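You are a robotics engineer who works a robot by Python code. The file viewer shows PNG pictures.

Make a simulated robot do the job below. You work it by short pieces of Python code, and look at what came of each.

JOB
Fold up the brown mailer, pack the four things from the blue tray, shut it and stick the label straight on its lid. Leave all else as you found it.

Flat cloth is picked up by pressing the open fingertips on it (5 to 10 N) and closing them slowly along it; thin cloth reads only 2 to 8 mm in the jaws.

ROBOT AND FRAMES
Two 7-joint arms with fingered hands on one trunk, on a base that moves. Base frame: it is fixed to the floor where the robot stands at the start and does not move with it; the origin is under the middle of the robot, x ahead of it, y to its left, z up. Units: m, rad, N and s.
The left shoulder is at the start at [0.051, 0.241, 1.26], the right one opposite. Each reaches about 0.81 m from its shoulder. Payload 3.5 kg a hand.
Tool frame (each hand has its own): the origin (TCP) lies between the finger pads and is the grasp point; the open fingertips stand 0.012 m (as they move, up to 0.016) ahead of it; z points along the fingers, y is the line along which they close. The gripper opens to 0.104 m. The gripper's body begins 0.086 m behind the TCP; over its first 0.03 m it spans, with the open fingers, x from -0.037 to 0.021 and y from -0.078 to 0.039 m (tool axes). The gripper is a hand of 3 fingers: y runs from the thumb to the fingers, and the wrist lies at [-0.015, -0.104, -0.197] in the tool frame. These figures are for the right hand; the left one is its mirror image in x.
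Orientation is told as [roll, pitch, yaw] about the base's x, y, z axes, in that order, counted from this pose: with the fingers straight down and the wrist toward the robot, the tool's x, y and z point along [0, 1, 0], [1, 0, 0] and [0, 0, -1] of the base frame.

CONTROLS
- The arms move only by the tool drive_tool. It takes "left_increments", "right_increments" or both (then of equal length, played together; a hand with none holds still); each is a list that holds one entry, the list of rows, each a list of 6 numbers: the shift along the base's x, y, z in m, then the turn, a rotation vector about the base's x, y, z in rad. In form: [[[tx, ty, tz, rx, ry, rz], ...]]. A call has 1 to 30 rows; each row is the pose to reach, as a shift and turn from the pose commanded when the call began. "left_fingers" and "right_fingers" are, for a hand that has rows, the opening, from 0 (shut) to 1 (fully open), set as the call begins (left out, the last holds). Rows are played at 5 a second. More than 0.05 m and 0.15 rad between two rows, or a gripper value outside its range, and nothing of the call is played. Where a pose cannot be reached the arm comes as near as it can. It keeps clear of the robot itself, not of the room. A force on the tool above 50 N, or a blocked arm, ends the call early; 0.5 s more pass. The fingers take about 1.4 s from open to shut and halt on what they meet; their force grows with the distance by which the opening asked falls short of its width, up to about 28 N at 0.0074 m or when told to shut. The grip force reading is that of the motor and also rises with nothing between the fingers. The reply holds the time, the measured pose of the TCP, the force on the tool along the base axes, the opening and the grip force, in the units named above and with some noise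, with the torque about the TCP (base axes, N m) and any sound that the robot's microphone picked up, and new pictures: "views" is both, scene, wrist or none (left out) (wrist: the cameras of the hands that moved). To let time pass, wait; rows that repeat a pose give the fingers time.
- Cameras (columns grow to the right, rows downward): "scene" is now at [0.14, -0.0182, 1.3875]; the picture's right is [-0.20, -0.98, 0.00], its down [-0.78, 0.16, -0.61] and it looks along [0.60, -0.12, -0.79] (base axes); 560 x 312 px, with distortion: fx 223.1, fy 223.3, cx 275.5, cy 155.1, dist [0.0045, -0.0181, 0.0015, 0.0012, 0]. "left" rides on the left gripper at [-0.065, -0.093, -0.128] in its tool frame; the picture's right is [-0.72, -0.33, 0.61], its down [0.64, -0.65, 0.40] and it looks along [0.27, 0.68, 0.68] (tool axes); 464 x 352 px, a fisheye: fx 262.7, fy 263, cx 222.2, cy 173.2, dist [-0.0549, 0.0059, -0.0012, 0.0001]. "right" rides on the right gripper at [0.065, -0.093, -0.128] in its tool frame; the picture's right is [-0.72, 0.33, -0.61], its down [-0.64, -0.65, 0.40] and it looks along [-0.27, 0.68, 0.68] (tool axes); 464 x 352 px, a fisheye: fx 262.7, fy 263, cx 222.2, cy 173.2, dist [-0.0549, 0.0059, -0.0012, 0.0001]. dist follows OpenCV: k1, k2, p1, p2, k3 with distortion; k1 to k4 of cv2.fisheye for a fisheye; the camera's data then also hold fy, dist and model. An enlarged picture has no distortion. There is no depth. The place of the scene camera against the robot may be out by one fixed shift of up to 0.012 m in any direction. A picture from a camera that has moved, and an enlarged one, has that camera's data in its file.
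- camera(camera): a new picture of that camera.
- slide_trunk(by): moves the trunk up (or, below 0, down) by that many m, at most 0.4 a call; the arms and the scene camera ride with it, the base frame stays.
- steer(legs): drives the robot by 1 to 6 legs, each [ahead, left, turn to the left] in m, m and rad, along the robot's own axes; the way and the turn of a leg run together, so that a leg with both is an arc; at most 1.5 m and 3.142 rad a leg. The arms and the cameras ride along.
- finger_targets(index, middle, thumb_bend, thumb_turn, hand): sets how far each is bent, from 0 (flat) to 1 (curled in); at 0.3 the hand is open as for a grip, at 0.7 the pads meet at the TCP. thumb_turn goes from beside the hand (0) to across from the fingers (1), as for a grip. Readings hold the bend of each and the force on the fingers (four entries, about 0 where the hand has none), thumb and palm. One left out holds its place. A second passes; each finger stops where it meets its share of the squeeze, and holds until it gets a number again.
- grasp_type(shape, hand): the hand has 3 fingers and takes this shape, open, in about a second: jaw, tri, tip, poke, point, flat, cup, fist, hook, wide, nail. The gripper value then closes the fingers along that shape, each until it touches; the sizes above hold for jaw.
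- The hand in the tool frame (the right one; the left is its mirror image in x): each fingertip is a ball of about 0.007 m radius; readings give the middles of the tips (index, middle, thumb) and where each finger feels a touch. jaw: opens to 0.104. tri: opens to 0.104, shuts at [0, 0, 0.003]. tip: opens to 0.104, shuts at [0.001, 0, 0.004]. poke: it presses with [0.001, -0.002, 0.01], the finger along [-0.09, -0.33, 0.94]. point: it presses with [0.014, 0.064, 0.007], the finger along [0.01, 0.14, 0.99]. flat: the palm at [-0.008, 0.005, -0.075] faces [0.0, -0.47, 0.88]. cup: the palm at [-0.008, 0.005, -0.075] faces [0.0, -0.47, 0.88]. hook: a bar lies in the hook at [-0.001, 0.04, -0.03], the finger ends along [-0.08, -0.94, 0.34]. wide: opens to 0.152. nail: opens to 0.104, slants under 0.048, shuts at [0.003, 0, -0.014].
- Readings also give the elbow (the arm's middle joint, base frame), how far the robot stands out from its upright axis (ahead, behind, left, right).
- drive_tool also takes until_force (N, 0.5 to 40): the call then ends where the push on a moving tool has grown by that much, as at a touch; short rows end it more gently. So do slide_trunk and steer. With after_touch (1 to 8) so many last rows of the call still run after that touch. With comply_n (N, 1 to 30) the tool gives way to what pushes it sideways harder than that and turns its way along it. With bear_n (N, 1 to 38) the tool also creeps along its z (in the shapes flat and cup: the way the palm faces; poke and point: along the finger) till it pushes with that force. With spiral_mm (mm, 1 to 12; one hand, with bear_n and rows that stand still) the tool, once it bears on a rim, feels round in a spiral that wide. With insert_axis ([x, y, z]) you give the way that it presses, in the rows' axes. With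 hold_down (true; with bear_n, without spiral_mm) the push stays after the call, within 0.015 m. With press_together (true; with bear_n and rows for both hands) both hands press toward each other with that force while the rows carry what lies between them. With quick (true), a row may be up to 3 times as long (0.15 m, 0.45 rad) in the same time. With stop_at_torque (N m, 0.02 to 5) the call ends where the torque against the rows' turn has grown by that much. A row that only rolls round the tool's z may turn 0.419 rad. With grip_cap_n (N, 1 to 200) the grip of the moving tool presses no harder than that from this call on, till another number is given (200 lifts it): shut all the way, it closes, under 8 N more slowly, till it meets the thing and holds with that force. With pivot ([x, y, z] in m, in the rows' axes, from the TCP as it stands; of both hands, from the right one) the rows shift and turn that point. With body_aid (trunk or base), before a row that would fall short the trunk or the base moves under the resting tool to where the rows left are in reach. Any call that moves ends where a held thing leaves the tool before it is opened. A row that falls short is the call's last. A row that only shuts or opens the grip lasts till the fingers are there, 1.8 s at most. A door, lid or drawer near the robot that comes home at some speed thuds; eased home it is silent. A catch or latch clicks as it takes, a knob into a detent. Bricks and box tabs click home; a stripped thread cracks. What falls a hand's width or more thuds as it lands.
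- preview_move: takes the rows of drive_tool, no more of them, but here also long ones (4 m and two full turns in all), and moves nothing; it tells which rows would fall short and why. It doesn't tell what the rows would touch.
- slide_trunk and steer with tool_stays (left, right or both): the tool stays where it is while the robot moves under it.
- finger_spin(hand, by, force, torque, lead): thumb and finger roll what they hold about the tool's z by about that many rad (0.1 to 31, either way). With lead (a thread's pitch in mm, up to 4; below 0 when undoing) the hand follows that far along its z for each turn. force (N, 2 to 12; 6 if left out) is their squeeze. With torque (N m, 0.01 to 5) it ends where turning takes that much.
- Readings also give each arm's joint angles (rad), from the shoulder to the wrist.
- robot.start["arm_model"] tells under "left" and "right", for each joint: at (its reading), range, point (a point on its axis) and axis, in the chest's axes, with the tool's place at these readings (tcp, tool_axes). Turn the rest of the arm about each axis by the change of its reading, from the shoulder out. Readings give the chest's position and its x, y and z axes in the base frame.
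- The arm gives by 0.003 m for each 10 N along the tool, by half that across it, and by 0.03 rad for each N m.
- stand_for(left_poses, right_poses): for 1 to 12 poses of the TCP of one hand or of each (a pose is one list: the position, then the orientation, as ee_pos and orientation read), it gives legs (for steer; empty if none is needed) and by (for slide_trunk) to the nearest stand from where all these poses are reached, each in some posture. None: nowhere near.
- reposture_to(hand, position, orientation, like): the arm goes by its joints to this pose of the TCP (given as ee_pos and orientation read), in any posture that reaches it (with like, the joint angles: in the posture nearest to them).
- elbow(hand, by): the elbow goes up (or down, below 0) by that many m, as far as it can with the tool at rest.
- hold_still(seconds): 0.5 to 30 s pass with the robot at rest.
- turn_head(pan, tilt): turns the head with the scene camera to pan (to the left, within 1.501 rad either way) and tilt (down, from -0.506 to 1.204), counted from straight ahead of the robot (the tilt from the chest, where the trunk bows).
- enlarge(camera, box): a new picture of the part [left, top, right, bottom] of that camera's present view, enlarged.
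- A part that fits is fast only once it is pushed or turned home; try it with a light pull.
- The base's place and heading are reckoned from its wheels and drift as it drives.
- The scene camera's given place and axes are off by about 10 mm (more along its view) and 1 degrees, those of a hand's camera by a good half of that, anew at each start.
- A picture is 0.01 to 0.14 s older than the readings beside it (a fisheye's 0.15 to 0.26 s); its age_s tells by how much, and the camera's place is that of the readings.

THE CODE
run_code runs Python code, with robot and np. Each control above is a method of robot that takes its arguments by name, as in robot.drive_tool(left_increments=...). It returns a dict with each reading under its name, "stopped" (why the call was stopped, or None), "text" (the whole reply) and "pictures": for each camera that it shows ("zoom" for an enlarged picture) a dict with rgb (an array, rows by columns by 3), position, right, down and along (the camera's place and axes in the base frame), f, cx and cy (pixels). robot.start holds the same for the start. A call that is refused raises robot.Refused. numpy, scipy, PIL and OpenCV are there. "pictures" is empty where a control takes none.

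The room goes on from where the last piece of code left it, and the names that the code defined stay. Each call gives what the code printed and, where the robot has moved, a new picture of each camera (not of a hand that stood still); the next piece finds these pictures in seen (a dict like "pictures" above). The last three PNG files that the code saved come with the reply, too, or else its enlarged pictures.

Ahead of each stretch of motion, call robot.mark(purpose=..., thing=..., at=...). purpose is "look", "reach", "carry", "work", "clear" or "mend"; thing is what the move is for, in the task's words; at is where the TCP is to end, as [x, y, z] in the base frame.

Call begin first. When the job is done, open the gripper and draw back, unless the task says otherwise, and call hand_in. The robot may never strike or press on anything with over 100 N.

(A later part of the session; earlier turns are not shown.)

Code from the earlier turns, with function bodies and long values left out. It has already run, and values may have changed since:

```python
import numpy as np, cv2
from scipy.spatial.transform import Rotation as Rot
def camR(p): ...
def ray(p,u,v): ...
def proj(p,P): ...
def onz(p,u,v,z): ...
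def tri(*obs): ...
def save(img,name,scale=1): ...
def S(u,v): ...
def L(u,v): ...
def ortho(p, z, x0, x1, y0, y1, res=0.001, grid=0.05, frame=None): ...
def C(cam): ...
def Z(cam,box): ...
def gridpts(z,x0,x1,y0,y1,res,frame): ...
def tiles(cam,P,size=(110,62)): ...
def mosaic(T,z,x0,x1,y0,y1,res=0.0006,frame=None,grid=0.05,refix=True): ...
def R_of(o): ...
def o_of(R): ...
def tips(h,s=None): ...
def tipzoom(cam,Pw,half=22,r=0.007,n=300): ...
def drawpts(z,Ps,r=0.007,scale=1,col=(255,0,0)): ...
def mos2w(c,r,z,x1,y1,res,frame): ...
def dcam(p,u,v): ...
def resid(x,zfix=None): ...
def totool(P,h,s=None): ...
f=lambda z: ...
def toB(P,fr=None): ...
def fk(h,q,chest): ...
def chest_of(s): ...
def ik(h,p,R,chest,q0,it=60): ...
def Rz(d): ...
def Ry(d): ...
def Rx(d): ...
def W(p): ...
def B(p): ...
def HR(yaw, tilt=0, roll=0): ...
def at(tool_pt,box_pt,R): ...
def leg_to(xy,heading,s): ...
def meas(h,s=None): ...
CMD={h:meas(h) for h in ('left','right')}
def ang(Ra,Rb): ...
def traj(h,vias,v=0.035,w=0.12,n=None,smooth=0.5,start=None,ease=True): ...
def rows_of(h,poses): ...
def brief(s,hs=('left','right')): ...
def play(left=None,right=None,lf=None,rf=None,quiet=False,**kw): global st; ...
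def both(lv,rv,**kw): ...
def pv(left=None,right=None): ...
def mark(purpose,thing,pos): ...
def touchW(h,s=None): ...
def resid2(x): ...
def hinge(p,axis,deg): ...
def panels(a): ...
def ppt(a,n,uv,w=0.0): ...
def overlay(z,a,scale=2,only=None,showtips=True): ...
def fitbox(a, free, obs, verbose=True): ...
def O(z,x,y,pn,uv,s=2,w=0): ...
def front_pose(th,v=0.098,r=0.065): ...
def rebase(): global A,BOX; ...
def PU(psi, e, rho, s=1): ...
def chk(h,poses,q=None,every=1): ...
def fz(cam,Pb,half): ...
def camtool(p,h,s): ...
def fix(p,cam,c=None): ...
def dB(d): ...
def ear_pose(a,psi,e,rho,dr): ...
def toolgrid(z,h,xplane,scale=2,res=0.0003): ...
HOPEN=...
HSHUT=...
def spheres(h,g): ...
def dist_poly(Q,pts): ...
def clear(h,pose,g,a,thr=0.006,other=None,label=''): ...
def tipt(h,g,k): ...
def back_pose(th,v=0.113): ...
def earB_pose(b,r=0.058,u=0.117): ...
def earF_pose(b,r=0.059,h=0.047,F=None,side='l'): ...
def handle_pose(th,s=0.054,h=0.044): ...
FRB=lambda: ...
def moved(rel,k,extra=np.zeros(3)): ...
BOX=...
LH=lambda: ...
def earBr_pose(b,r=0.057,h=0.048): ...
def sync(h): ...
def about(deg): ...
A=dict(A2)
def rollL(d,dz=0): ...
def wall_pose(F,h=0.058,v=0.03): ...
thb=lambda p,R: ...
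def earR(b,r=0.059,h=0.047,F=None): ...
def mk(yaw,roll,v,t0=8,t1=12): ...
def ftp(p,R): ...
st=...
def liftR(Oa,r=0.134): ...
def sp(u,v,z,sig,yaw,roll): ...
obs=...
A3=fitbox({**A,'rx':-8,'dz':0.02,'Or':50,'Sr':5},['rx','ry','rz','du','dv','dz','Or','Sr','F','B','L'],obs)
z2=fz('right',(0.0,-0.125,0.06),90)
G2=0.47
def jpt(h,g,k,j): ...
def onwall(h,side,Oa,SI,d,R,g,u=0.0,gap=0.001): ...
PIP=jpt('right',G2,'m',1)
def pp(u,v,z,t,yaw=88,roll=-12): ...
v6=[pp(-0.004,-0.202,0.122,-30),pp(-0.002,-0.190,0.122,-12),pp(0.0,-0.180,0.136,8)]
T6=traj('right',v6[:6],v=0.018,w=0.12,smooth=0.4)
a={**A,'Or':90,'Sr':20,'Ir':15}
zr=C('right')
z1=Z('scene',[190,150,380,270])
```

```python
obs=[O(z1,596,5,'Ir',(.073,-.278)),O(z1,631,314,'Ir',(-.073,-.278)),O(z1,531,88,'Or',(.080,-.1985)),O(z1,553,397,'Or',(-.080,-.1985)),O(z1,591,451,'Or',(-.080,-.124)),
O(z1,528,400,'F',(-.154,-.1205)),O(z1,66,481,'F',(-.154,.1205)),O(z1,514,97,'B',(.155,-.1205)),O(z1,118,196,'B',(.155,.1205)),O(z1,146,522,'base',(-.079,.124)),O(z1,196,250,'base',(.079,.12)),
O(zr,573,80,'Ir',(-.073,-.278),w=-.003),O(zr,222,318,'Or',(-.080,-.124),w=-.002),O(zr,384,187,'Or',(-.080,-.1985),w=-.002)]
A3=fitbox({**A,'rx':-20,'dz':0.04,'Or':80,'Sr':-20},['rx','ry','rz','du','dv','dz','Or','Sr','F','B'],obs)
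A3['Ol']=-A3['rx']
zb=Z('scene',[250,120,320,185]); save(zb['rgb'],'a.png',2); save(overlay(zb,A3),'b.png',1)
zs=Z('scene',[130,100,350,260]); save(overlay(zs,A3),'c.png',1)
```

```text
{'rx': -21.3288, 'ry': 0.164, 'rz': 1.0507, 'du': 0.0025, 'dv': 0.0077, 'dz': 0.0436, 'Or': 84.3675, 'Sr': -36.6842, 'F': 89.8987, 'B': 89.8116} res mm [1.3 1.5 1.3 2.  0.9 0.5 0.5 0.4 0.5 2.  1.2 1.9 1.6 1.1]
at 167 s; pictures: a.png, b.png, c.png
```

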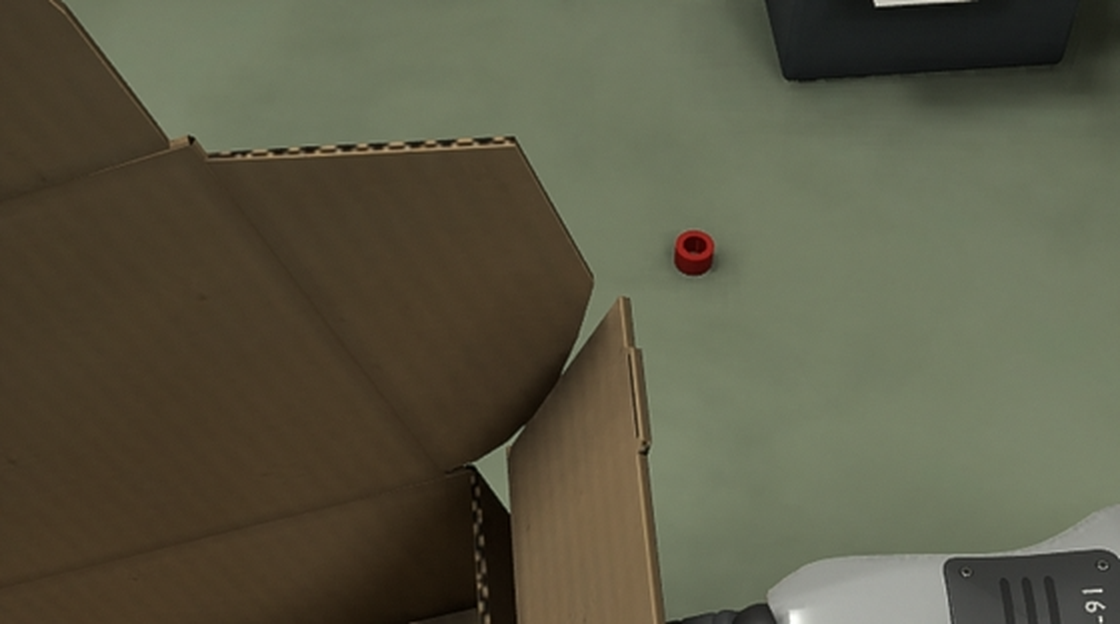

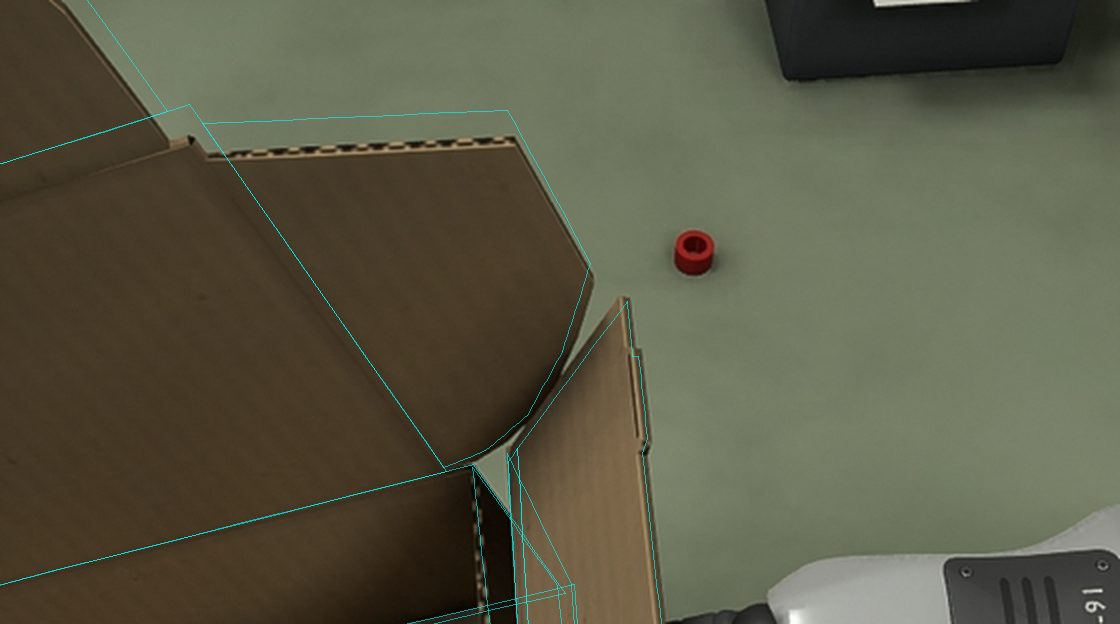

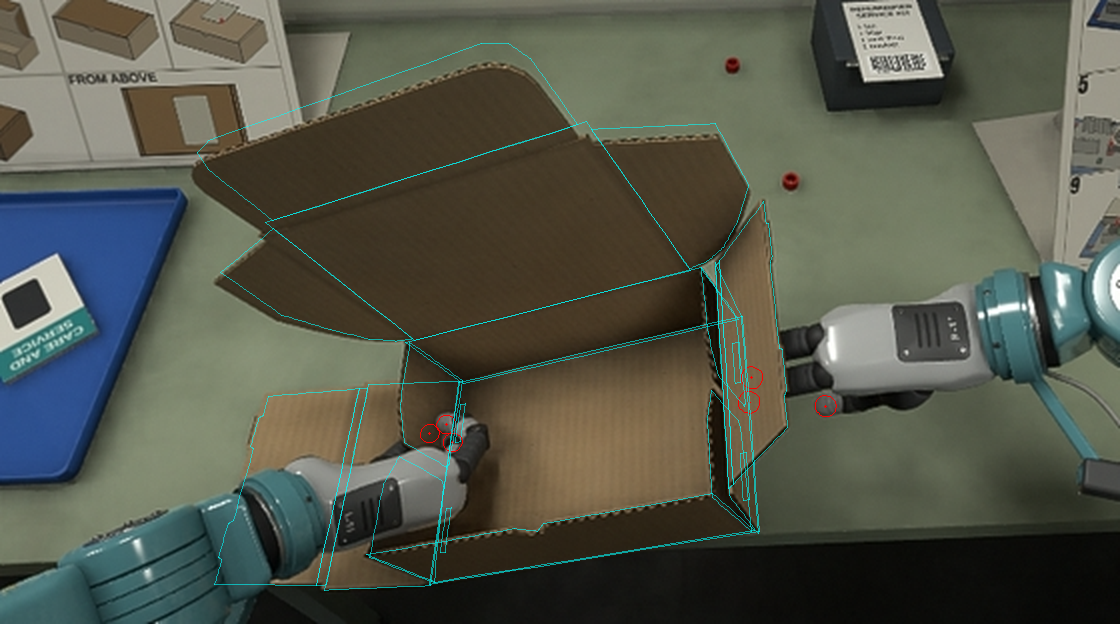

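```python
MT=jpt('right',G2,'m',3)
def mt(u,v,z,t,yaw=90,roll=-9): R=HR(yaw,t,roll); return (at(MT,(u,v,z),R),R)
T7=traj('right',[mt(0.009,-0.145,0.122,28),mt(0.009,-0.20,0.092,30),mt(0.009,-0.245,0.062,32)],v=0.018,smooth=0.5)
mark('mend','right side flap of the mailer, caught on the lid wing',T7[-1][0])
play(right=T7)
a={**A,'Or':40,'Sr':-12,'B':90,'L':1}
zr=C('right'); save(overlay(zr,a),'a.png',1)
z1=Z('scene',[190,150,380,270]); save(overlay(z1,a),'b.png',1)
zl=C('left'); save(overlay(zl,a),'c.png',1)
```

```text
t 169.4 stopped: None
  left tcpB [0.0232 0.1174 0.0174] err [ 0.0008 -0.0006  0.0028] 0.009 F [ 1.8 -0.3 13.9] w 0.0 g 11.4 ff [8.3, 2.1, 0.1, 0.1, 15.3, 8.1]
     tipsB [[0.0226, 0.1147, 0.0104], [0.0312, 0.1154, 0.0233], [0.0264, 0.1275, 0.0171]]
  right tcpB [ 0.0002 -0.2732  0.0469] err [-0.0001  0.0005 -0.0003] 0.001 F [0.5 0.2 0.1] w 0.0496 g 0.0 ff [0.0, 0.0, 0.1, 0.1, 0.0, 0.0]
     tipsB [[-0.0074, -0.2443, 0.0595], [0.0088, -0.2434, 0.0623], [0.003, -0.2986, 0.028]]
   | left_touch: [[-0.0062, -0.0012, 0.0038], [0.0107, -0.0017, 0.0025], [0.003, -0.005, 0.0026]]
   | right joints allow a turn about the tool's z of: [4.363, -3.491]
at 169 s; pictures: scene, right, left, a.png, b.png, c.png
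```

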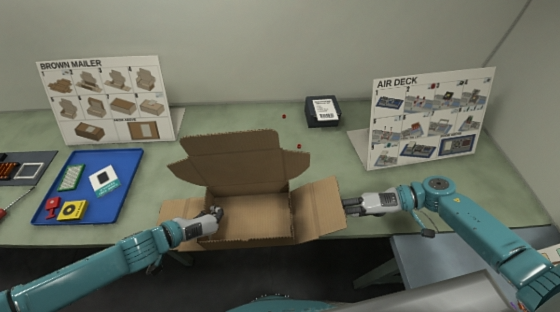

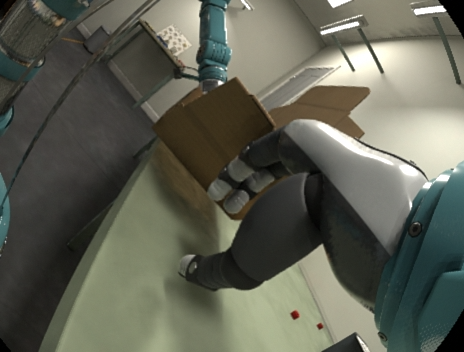

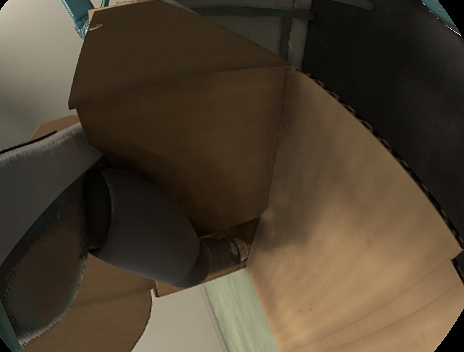

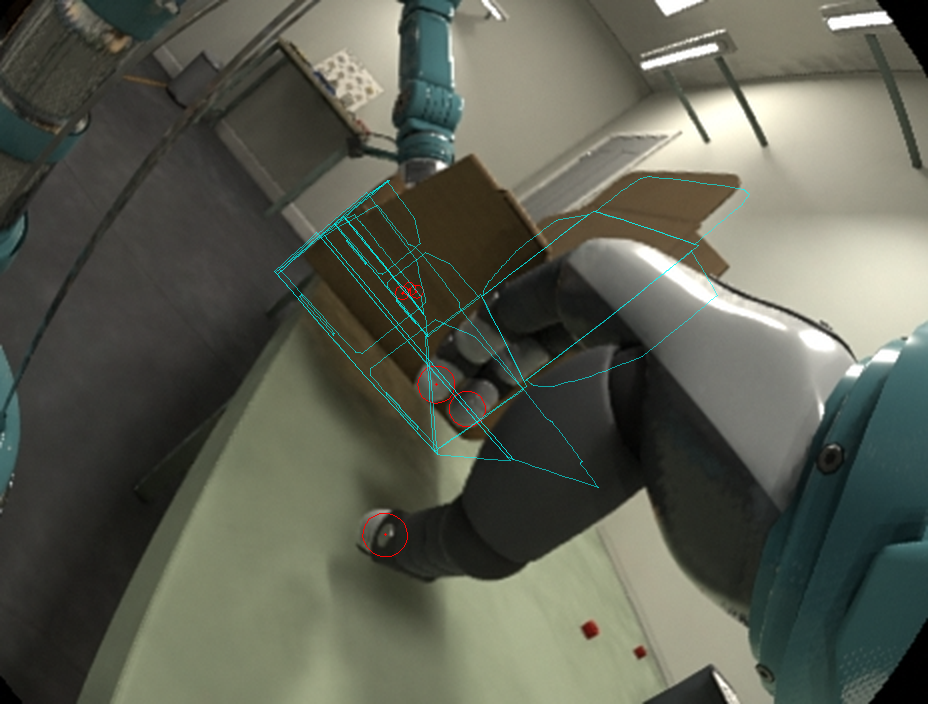

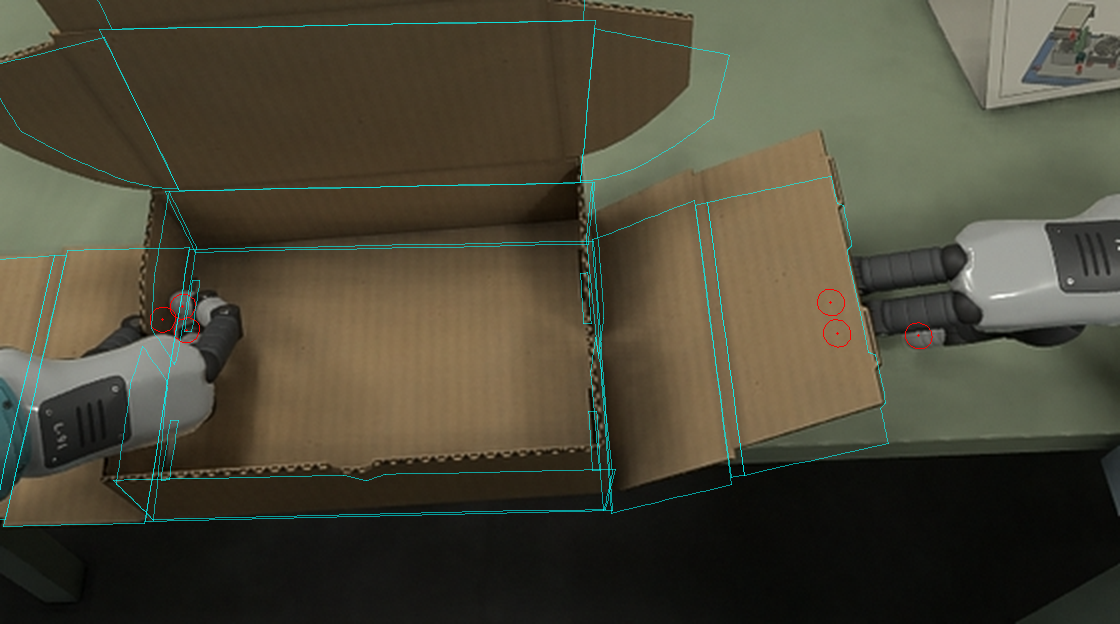

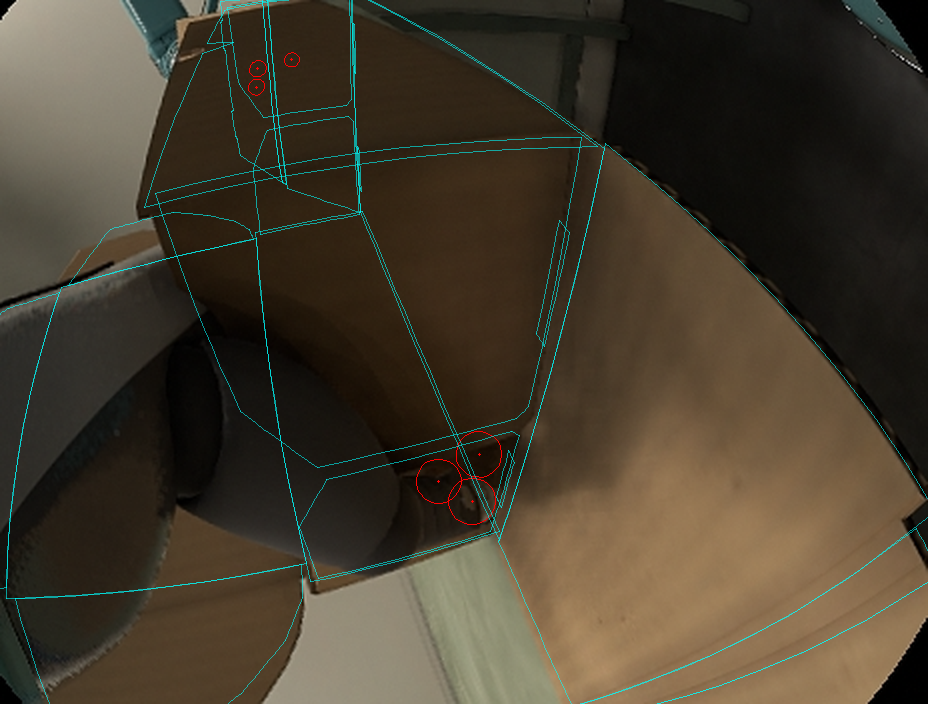

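```python
obs=[O(z1,820,130,'Ir',(.073,-.278)),O(z1,884,402,'Ir',(-.073,-.278)),O(z1,693,171,'Or',(.080,-.1985)),O(z1,735,457,'Or',(-.080,-.1985)),O(z1,620,491,'Or',(-.080,-.124)),
O(z1,601,447,'F',(-.154,-.1205)),O(z1,103,478,'F',(-.154,.1205)),O(z1,580,156,'B',(.155,-.1205)),O(z1,153,191,'B',(.155,.1205)),O(z1,144,522,'base',(-.079,.124)),O(z1,196,248,'base',(.079,.12)),O(z1,692,17,'Wr',(.2788,-.178)),O(z1,691,83,'Wr',(.2217,-.178))]
A3=fitbox({**A,'rx':-6,'dz':0.012,'Or':38,'Sr':-5},['rx','ry','rz','du','dv','dz','Or','Sr','F','B','L'],obs)
def rotabout(pose,axis_b,deg,pt_b):
    ax=Rz(BOX['yaw'])@np.array(axis_b,float); Q=Rot.from_rotvec(ax*np.radians(deg)).as_matrix(); c=W(pt_b)
    return (c+Q@(pose[0]-c),Q@pose[1])
P1=rotabout(CMD['left'],(0,1,0),-3.8,(-0.055,0.13,0.058)); P1=rotabout(P1,(1,0,0),5,(0.02,0.124,0.015))
print(B(CMD['left'][0]).round(4),B(P1[0]).round(4))
for nm_,pt in (('palm',(-0.055,0.133,0.072)),('pinch',(0.024,0.121,0.015))):
    loc=CMD['left'][1].T@(W(pt)-CMD['left'][0]); print(nm_,(B(P1[0]+P1[1]@loc)-pt).round(4))
TL=traj('left',[P1],n=4,ease=False); r=pv(left=TL)
mark('mend','back wall of the mailer, lean it out a little',P1[0])
play(left=TL)
z1=Z('scene',[190,150,380,270]); save(overlay(z1,A3),'b.png',1)
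zl=C('left'); save(overlay(zl,A3),'c.png',1)
```

```text
{'rx': -5.5352, 'ry': 0.7248, 'rz': 0.6719, 'du': 0.0017, 'dv': -0.0002, 'dz': 0.0126, 'Or': 37.2833, 'Sr': -2.9472, 'F': 88.5447, 'B': 90.2852, 'L': 2.5396} res mm [0.7 0.3 0.1 0.4 2.7 1.6 0.9 0.6 0.4 2.  0.6 0.3 0.7]
[0.0224 0.118  0.0146] [0.0251 0.1176 0.0193]
palm [-0.0009 -0.005   0.0005]
pinch [ 0.0027 -0.0005  0.005 ]
PREVIEW 4 rows: every row is in reach
left fingertips at the last pose, as now bent (base frame): [[0.584, 0.058, 0.812], [0.592, 0.06, 0.826], [0.585, 0.071, 0.82]]
t 170.5 stopped: None
  left tcpB [0.0231 0.1165 0.0202] err [-0.002  -0.0011  0.0009] 0.023 F [-0.1 -2.1 12.2] w 0.0 g 11.1 ff [8.6, 1.5, 0.0, 0.0, 14.0, 11.1]
     tipsB [[0.0228, 0.1144, 0.013], [0.0309, 0.1139, 0.0263], [0.025, 0.1261, 0.0201]]
  right tcpB [ 0.0002 -0.2733  0.0467] err [-0.0001  0.0002 -0.0004] 0.003 F [ 0.7  0.6 -0.1] w 0.0496 g 0.1 ff [0.1, 0.1, 0.1, 0.1, 0.0, 0.0]
     tipsB [[-0.0074, -0.2444, 0.0592], [0.0088, -0.2435, 0.062], [0.0029, -0.2988, 0.0279]]
   | left_touch: [[-0.006, -0.001, 0.0048], [0.0099, -0.0022, 0.0033], [0.0022, -0.0049, 0.0023]]
   | left joints allow a turn about the tool's z of: [3.84, -1.396]
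at 170 s; pictures: scene, left, b.png, c.png
```

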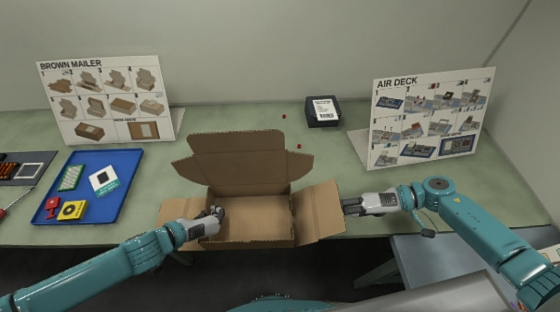

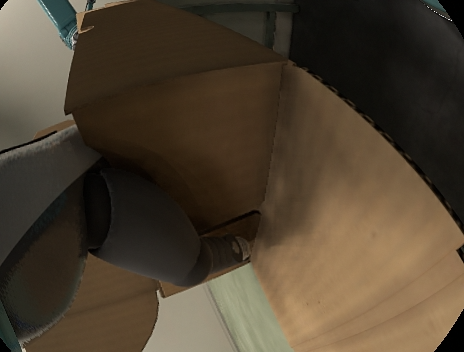

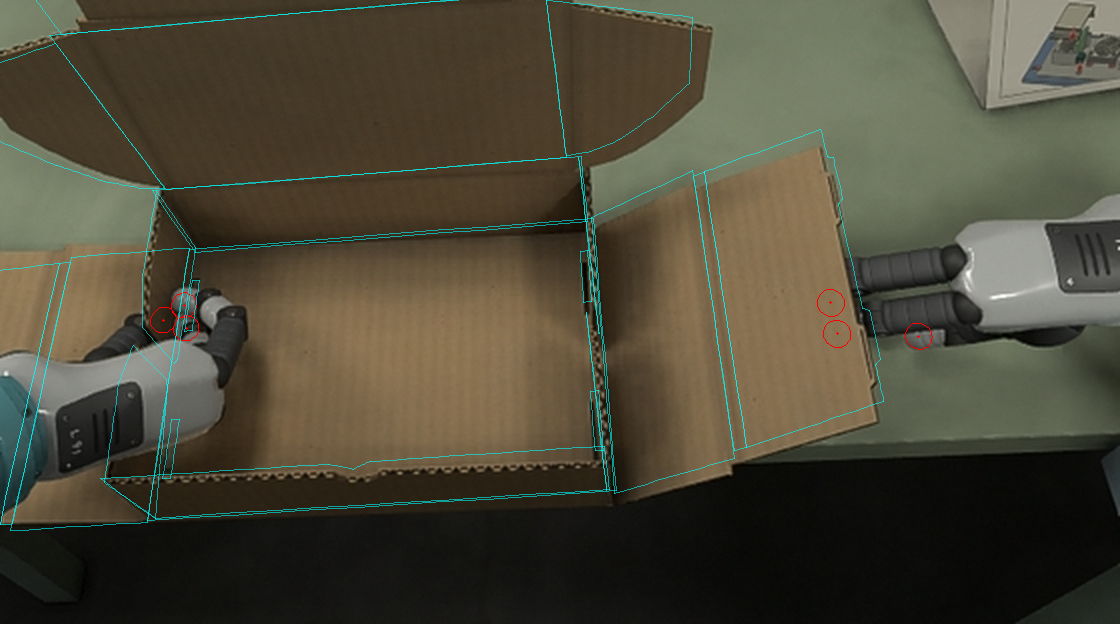

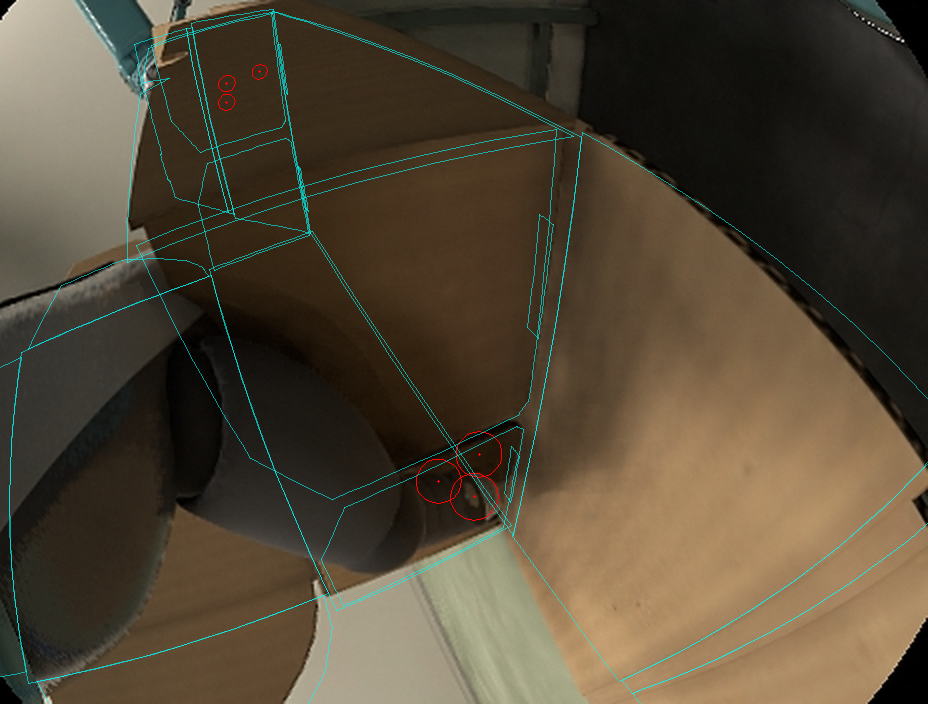

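```python
obs=[O(z1,820,146,'Ir',(.073,-.278)),O(z1,879,421,'Ir',(-.073,-.278)),O(z1,691,183,'Or',(.080,-.1985)),O(z1,731,474,'Or',(-.080,-.1985)),O(z1,614,505,'Or',(-.080,-.124)),
O(z1,607,463,'F',(-.154,-.1205)),O(z1,107,480,'F',(-.154,.1205)),O(z1,588,167,'B',(.155,-.1205)),O(z1,160,189,'B',(.155,.1205)),O(z1,148,521,'base',(-.079,.124)),O(z1,196,248,'base',(.079,.12)),O(z1,713,30,'Wr',(.2788,-.178)),O(z1,704,96,'Wr',(.2217,-.178)),O(z1,66,246,'Ol',(.080,.1985))][:-1]
A3=fitbox({**A,'rx':-3,'dz':0.006,'Or':38,'Sr':-5},['rx','ry','rz','du','dv','dz','Or','Sr','F','B','L'],obs)
a0={**A3,'rx':0,'ry':0,'rz':0,'du':0,'dv':0,'dz':0}
for uv in [(.2217,-.178),(.192,-.160),(.170,-.142),(.1595,-.126)]: print(ppt(a0,'Wr',uv).round(4))
zb=Z('scene',[265,140,335,205]); save(overlay(zb,A3),'a.png',1)
zr=C('right'); save(overlay(zr,A3),'b.png',1)
z2=fz('right',(0.075,-0.16,0.14),60); save(overlay(z2,A3),'c.png',1)
```

```text
{'rx': -3.1257, 'ry': -0.3336, 'rz': 0.1016, 'du': 0.0005, 'dv': -0.0008, 'dz': 0.0074, 'Or': 41.6638, 'Sr': -5.2962, 'F': 88.8076, 'B': 88.8926, 'L': 1.5153} res mm [0.2 0.5 0.6 0.7 0.  1.7 0.6 0.8 0.7 0.5 0.4 0.6 0.8]
[ 0.0787 -0.178   0.1414]
[ 0.0789 -0.16    0.1117]
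[ 0.0791 -0.142   0.0897]
[ 0.0791 -0.126   0.0792]
at 170 s; pictures: a.png, b.png, c.png
```

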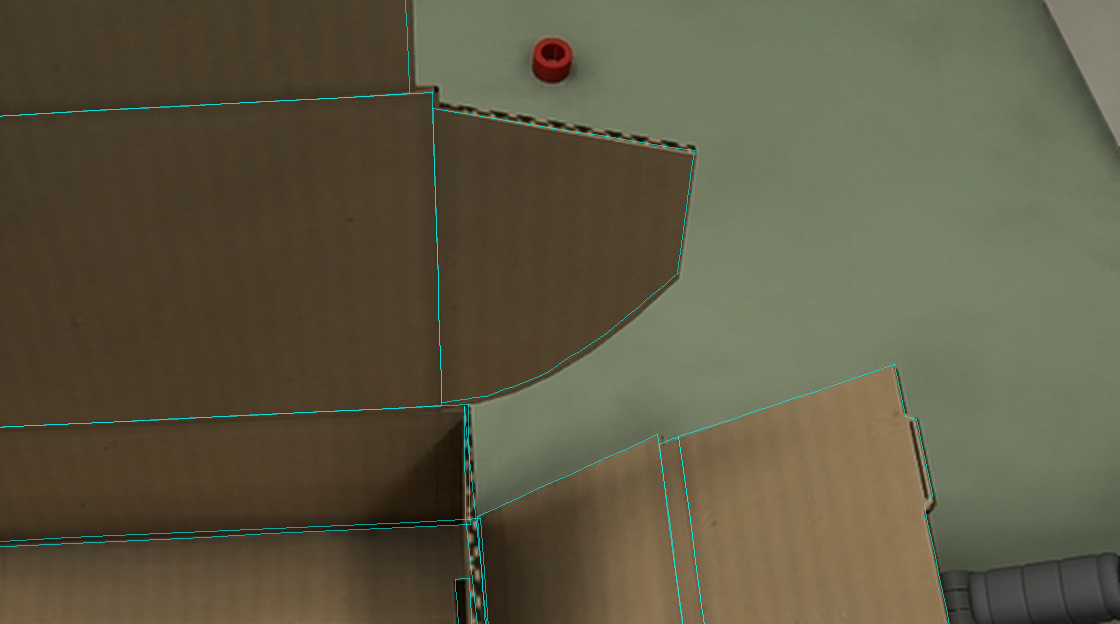

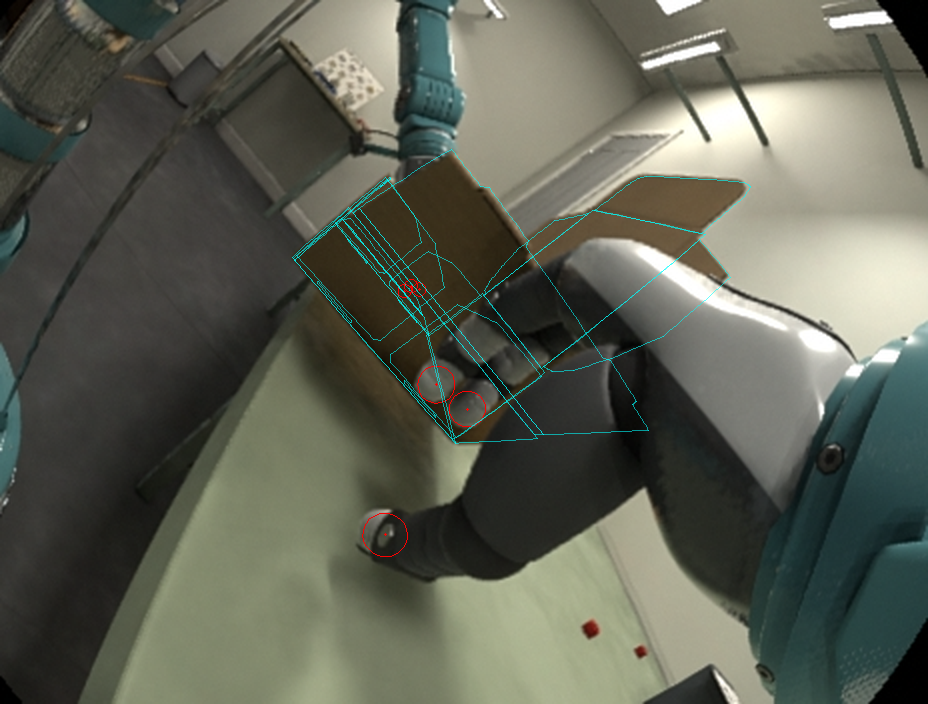

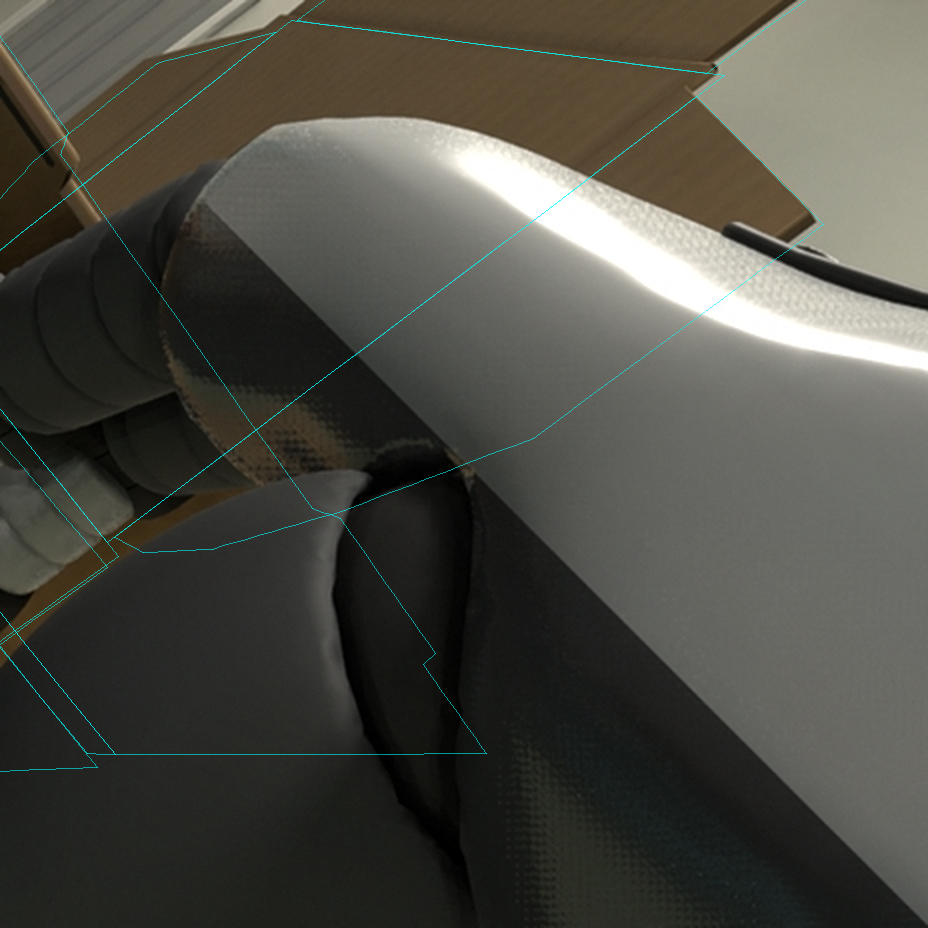

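```python
P1=rotabout(CMD['left'],(0,1,0),-2.4,(-0.058,0.13,0.045)); P1=(P1[0]+[0,0,0.0003],P1[1])
TL=traj('left',[P1],n=3,ease=False)
mark('mend','back wall of the mailer, lean it out a little',P1[0])
play(left=TL)
z1=Z('scene',[190,150,380,270]); save(overlay(z1,A3),'b.png',1)
zb=Z('scene',[265,140,335,205]); save(overlay(zb,A3),'a.png',1)
```

```text
t 171.3 stopped: None
  left tcpB [0.0236 0.1162 0.0237] err [-0.0025 -0.0014  0.0006] 0.018 F [ 0.8 -1.8 12.7] w 0.0 g 11.0 ff [8.5, 1.9, 0.1, 0.0, 14.2, 13.1]
     tipsB [[0.0236, 0.1141, 0.0165], [0.0311, 0.1135, 0.0301], [0.0254, 0.1258, 0.0237]]
  right tcpB [ 0.0001 -0.2732  0.0468] err [-0.0002  0.0003 -0.0003] 0.002 F [-0.1  0.4  0.5] w 0.0496 g 0.0 ff [0.1, 0.1, 0.0, 0.0, 0.0, 0.1]
     tipsB [[-0.0075, -0.2444, 0.0594], [0.0087, -0.2434, 0.0622], [0.0028, -0.2987, 0.028]]
   | left_touch: [[-0.0057, -0.0004, 0.0039], [0.0106, -0.0017, 0.0028], [0.0025, -0.0049, 0.0024]]
   | left joints allow a turn about the tool's z of: [3.84, -1.396]
at 171 s; pictures: scene, left, b.png, a.png
```

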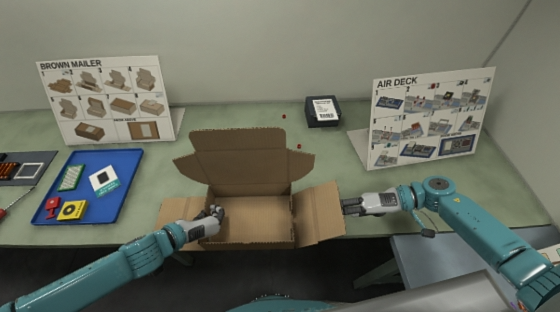

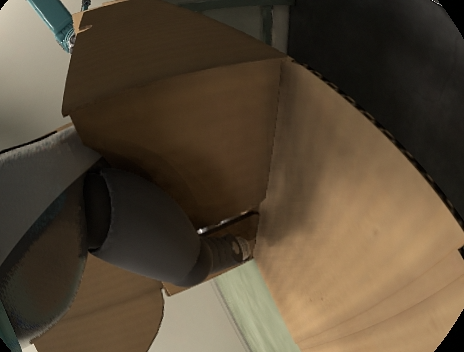

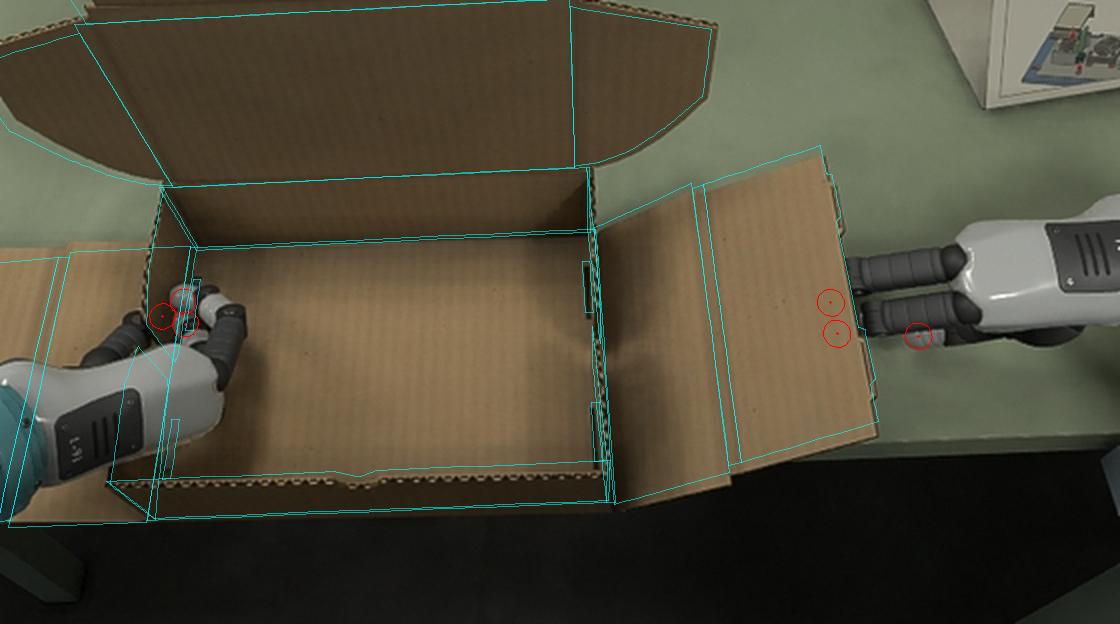

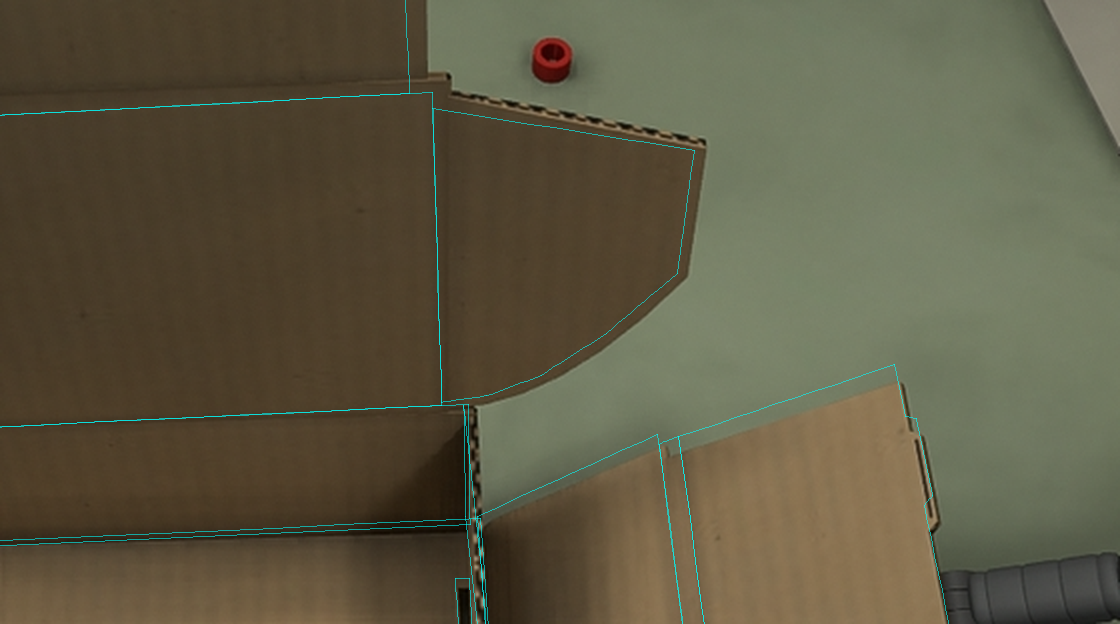

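```python
obs=[O(zb,902,382,'Ir',(.073,-.278)),O(z1,879,435,'Ir',(-.073,-.278)),O(zb,665,445,'Or',(.080,-.1985)),O(z1,732,485,'Or',(-.080,-.1985)),O(z1,616,512,'Or',(-.080,-.124)),
O(z1,610,473,'F',(-.154,-.1205)),O(z1,107,484,'F',(-.154,.1205)),O(zb,477,409,'B',(.155,-.1205)),O(z1,162,184,'B',(.155,.1205)),O(z1,148,521,'base',(-.079,.124)),O(z1,197,244,'base',(.079,.12)),O(zb,706,146,'Wr',(.2788,-.178)),O(zb,687,276,'Wr',(.2217,-.178)),O(zb,463,580,'base',(.058,-.1168))]
A3=fitbox({**A3},['rx','ry','rz','du','dv','dz','Or','Sr','F','B','L'],obs)
a0={**A3,'rx':0,'ry':0,'rz':0,'du':0,'dv':0,'dz':0}
for uv in [(.2217,-.178),(.192,-.160),(.170,-.142),(.1595,-.126)]: print(ppt(a0,'Wr',uv).round(4))
print('edge',ppt(A3,'Ir',(0,-.278),-.003).round(4), 'PIP',B(CMD['right'][0]+CMD['right'][1]@PIP).round(4))
A.update(B=A3['B'],L=A3['L'],F=A3['F'])
def onpip(Oa,SI,z,t,rx=0):
    # hand with its middle knuckle at height z, moved in along v till a finger touches the flap
    a={**A,'Or':Oa,'Sr':SI*.6,'Ir':SI*.4,'rx':rx,'dz':-0.124*np.sin(np.radians(rx))}
    T,pts=panels(a)['Ir']; nm,Pt,rd=spheres('right',G2); m=np.array([n[0] in 'im' for n in nm])
    for v in np.arange(-0.30,0,0.0003):
        ps=pp(0.008,v,z,t,90,-9); Q=B(ps[0]+Pt[m]@ps[1].T); d=dist_poly((Q-T[:3,3])@T[:3,:3],pts)-rd[m]
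        if d.min()<0.0005: break
    i=np.argmin(d); print((Oa,SI,rx),'v',round(v,4),nm[m][i],'d',round(-((Q[i]-T[:3,3])@T[:3,:3])[1]-0.2055,3),'tip',B(ps[0]+ps[1]@MT).round(3),'edge',ppt(a,'Ir',(0,-.278)).round(3))
    return ps
v8=[]
for Oa,SI,z,t in [(42,-4,0.100,24),(55,-1,0.120,14),(68,3,0.140,4),(80,7,0.154,-4),(90,12,0.160,-4),(90,25,0.158,4)]:
    v8.append(onpip(Oa,SI,z,t)); onpip(Oa-6,SI,z,t,-6)
```

```text
{'rx': -2.5923, 'ry': -1.9802, 'rz': -0.3976, 'du': -0.0004, 'dv': -0.0013, 'dz': 0.0075, 'Or': 41.1017, 'Sr': -2.8898, 'F': 88.8731, 'B': 87.3718, 'L': -0.0928} res mm [0.5 0.8 0.5 0.6 1.4 0.8 0.6 0.5 0.7 0.6 0.4 0.2 0.4 1.4]
[ 0.0844 -0.178   0.1413]
[ 0.0829 -0.16    0.1116]
[ 0.0819 -0.142   0.0897]
[ 0.0814 -0.126   0.0792]
edge [-0.0057 -0.2404  0.1139] PIP [ 0.0047 -0.2484  0.1026]
(42, -4, 0) v -0.2514 m_mid d 0.077 tip [ 0.012 -0.253  0.059] edge [ 0.    -0.241  0.099]
(36, -4, -6) v -0.2289 m_prox d 0.074 tip [ 0.012 -0.231  0.059] edge [ 0.    -0.241  0.125]
(55, -1, 0) v -0.2229 m_mid d 0.075 tip [ 0.012 -0.232  0.08 ] edge [ 0.    -0.212  0.125]
(49, -1, -6) v -0.2037 m_mid d 0.043 tip [ 0.012 -0.213  0.08 ] edge [ 0.    -0.212  0.151]
(68, 3, 0) v -0.1878 m_mid d 0.073 tip [ 0.012 -0.204  0.102] edge [ 0.    -0.177  0.143]
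(62, 3, -6) v -0.1782 m_mid d 0.046 tip [ 0.012 -0.194  0.102] edge [ 0.    -0.176  0.169]
(80, 7, 0) v -0.1512 m_mid d 0.076 tip [ 0.011 -0.172  0.119] edge [ 0.    -0.14   0.152]
(74, 7, -6) v -0.15 m_mid d 0.05 tip [ 0.011 -0.171  0.119] edge [ 0.    -0.14   0.177]
(90, 12, 0) v -0.1152 m_mid d 0.073 tip [ 0.011 -0.136  0.125] edge [ 0.    -0.107  0.151]
(84, 12, -6) v -0.1215 m_mid d 0.053 tip [ 0.011 -0.143  0.125] edge [ 0.    -0.106  0.177]
(90, 25, 0) v -0.1014 m_dist d 0.054 tip [ 0.012 -0.117  0.12 ] edge [ 0.    -0.09   0.145]
(84, 25, -6) v -0.1131 m_dist d 0.025 tip [ 0.012 -0.129  0.12 ] edge [ 0.    -0.09   0.171]
at 171 s; pictures: none, as the robot has not moved
```

```python
v8[-1]=onpip(90,25,0.163,6)
Ta=traj('right',v8[:4],v=0.02,w=0.12,smooth=0.4); r=pv(right=Ta)
mark('work','right side flap of the mailer',v8[-1][0])
play(right=Ta)
if np.linalg.norm(st['right_contact_force'])<4 and not st['stopped']:
    Tb=traj('right',v8[4:],v=0.014,w=0.12,smooth=0.4); play(right=Tb)
a={**A,'Or':90,'Sr':15,'Ir':10}
zr=C('right'); save(overlay(zr,a),'a.png',1)
z1=Z('scene',[190,150,380,270]); save(overlay(z1,a),'b.png',1)
```

```text
(90, 25, 0) v -0.1002 m_dist d 0.059 tip [ 0.012 -0.115  0.125] edge [ 0.    -0.09   0.145]
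PREVIEW 8 rows: every row is in reach
right fingertips at the last pose, as now bent (base frame): [[0.628, -0.227, 0.918], [0.644, -0.223, 0.921], [0.648, -0.287, 0.924]]
t 173.6 stopped: None
  left tcpB [0.024  0.1178 0.0234] err [-0.0021  0.0002  0.0003] 0.021 F [ 0.6 -0.8 13.5] w 0.0 g 10.8 ff [9.2, 1.8, 0.1, 0.1, 13.8, 11.3]
     tipsB [[0.024, 0.1157, 0.0162], [0.0315, 0.1152, 0.0298], [0.0258, 0.1274, 0.0234]]
  right tcpB [ 0.0001 -0.2016  0.1239] err [0.0004 0.0016 0.0006] 0.005 F [-0.  -0.2  0.3] w 0.0486 g 0.0 ff [0.0, 0.7, 0.1, 0.1, 0.1, 0.0]
     tipsB [[-0.0044, -0.1703, 0.1173], [0.0113, -0.1701, 0.1195], [-0.0001, -0.2334, 0.1234]]
   | left_touch: [[-0.0052, -0.0011, 0.0047], [0.0104, -0.0022, 0.0027], [0.0022, -0.0056, 0.0022]]
   | right_touch: [-, [-0.011, 0.0619, -0.0359], -]
   | right joints allow a turn about the tool's z of: [0.698, -4.538]
t 175.3 stopped: None
  left tcpB [0.0239 0.1182 0.0233] err [-0.0022  0.0007  0.0002] 0.020 F [-0.5  1.6 14. ] w 0.0 g 10.9 ff [9.3, 1.8, 0.0, 0.1, 13.8, 9.6]
     tipsB [[0.0239, 0.1161, 0.0161], [0.031, 0.1159, 0.0318], [0.0269, 0.1286, 0.0235]]
  right tcpB [ 0.0003 -0.1466  0.124 ] err [-0.0007 -0.0002  0.0002] 0.007 F [ 0.1 -5.   1.8] w 0.0476 g 0.0 ff [0.1, 4.2, 0.0, 0.1, 0.0, 0.0]
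     tipsB [[-0.0049, -0.1147, 0.1227], [0.0118, -0.118, 0.1259], [0.0009, -0.1779, 0.1181]]
   | left_touch: [[-0.0057, -0.0012, 0.0053], [0.0094, -0.0028, 0.0029], [0.0023, -0.0049, 0.0016]]
   | right_touch: [-, [-0.01, 0.0479, -0.0026], -]
   | right joints allow a turn about the tool's z of: [0.873, -4.538]
at 176 s; pictures: scene, right, a.png, b.png
```

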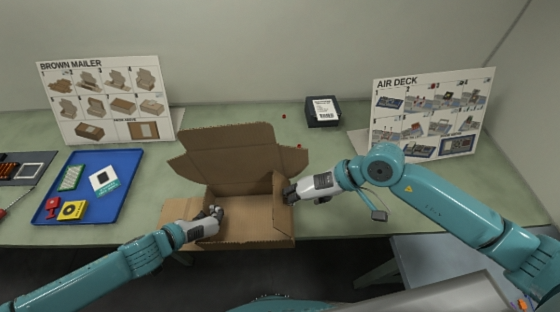

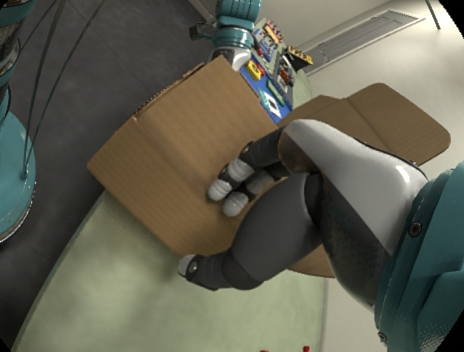

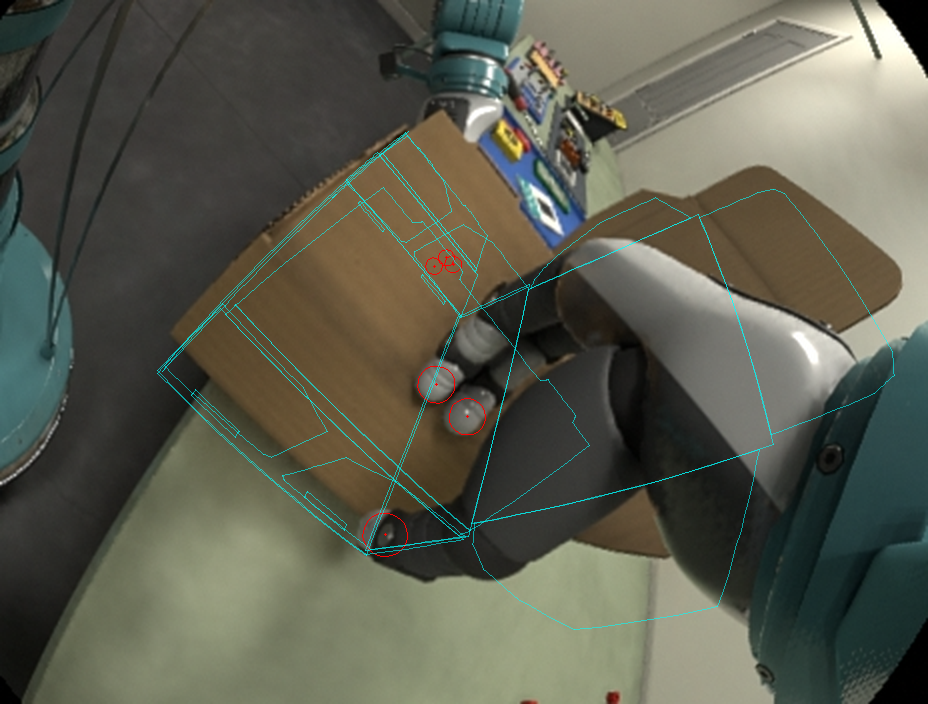

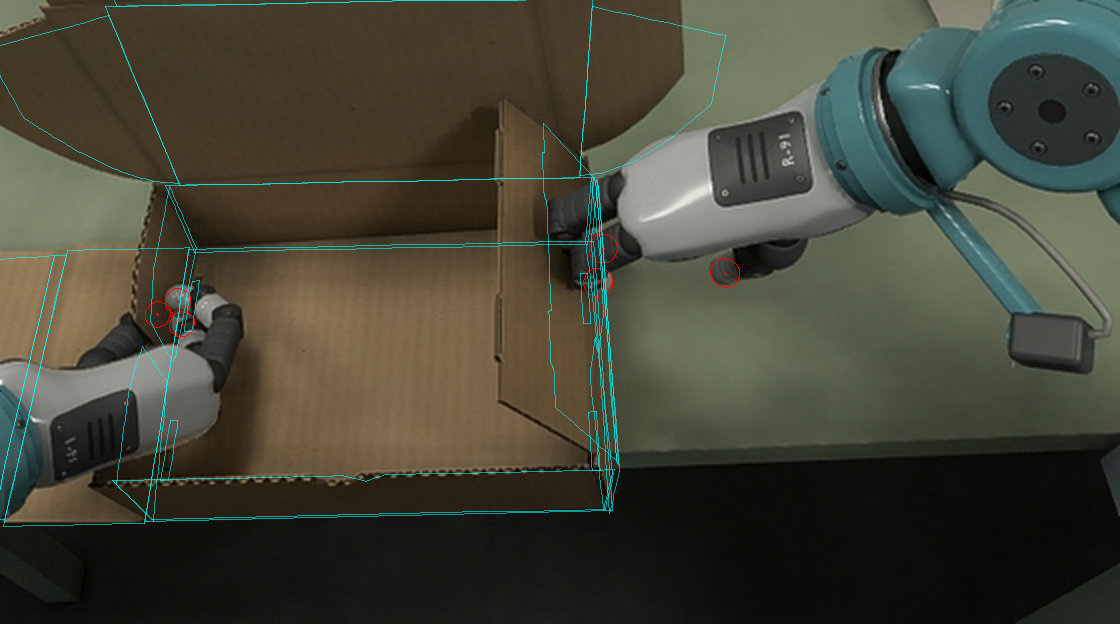

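```python
obs=[O(z1,503,100,'Ir',(.073,-.278)),O(z1,499,401,'Ir',(-.073,-.278)),O(z1,600,458,'Sr',(-.0765,-.2055)),O(z1,606,503,'Or',(-.080,-.124)),
O(z1,596,466,'F',(-.154,-.1205)),O(z1,92,487,'F',(-.154,.1205)),O(z1,583,152,'B',(.155,-.1205)),O(z1,155,182,'B',(.155,.1205)),O(z1,146,522,'base',(-.079,.124)),O(z1,196,244,'base',(.079,.12)),O(z1,685,72,'Wr',(.2217,-.178)),
O(zr,443,110,'Ir',(-.073,-.278),w=-.003),O(zr,171,333,'Or',(-.080,-.124),w=-.002)]
A3=fitbox({**A3,'Or':90,'Sr':25},['rx','ry','rz','du','dv','dz','Or','Sr','F','B'],obs)
save(overlay(zr,A3),'a.png',1); save(overlay(z1,A3),'b.png',1)
z2=fz('right',(-0.075,-0.12,0.09),50); save(z2['rgb'],'c.png',2)
for k,uv in (('Or',(0,-.124)),('Or',(0,-.1985)),('Ir',(0,-.278))): print(ppt(A3,k,uv).round(4))
```

```text
{'rx': -7.901, 'ry': -1.2935, 'rz': -1.2064, 'du': -0.0029, 'dv': -0.0008, 'dz': 0.0208, 'Or': 87.4765, 'Sr': 31.006, 'F': 87.8214, 'B': 87.0946} res mm [2.  1.7 1.8 3.1 0.8 1.1 0.8 2.1 1.3 2.  1.3 1.1 2. ]
[-0.0058 -0.1225  0.0364]
[-0.0073 -0.1155  0.1106]
[-0.0078 -0.0685  0.1739]
at 176 s; pictures: a.png, b.png, c.png
```

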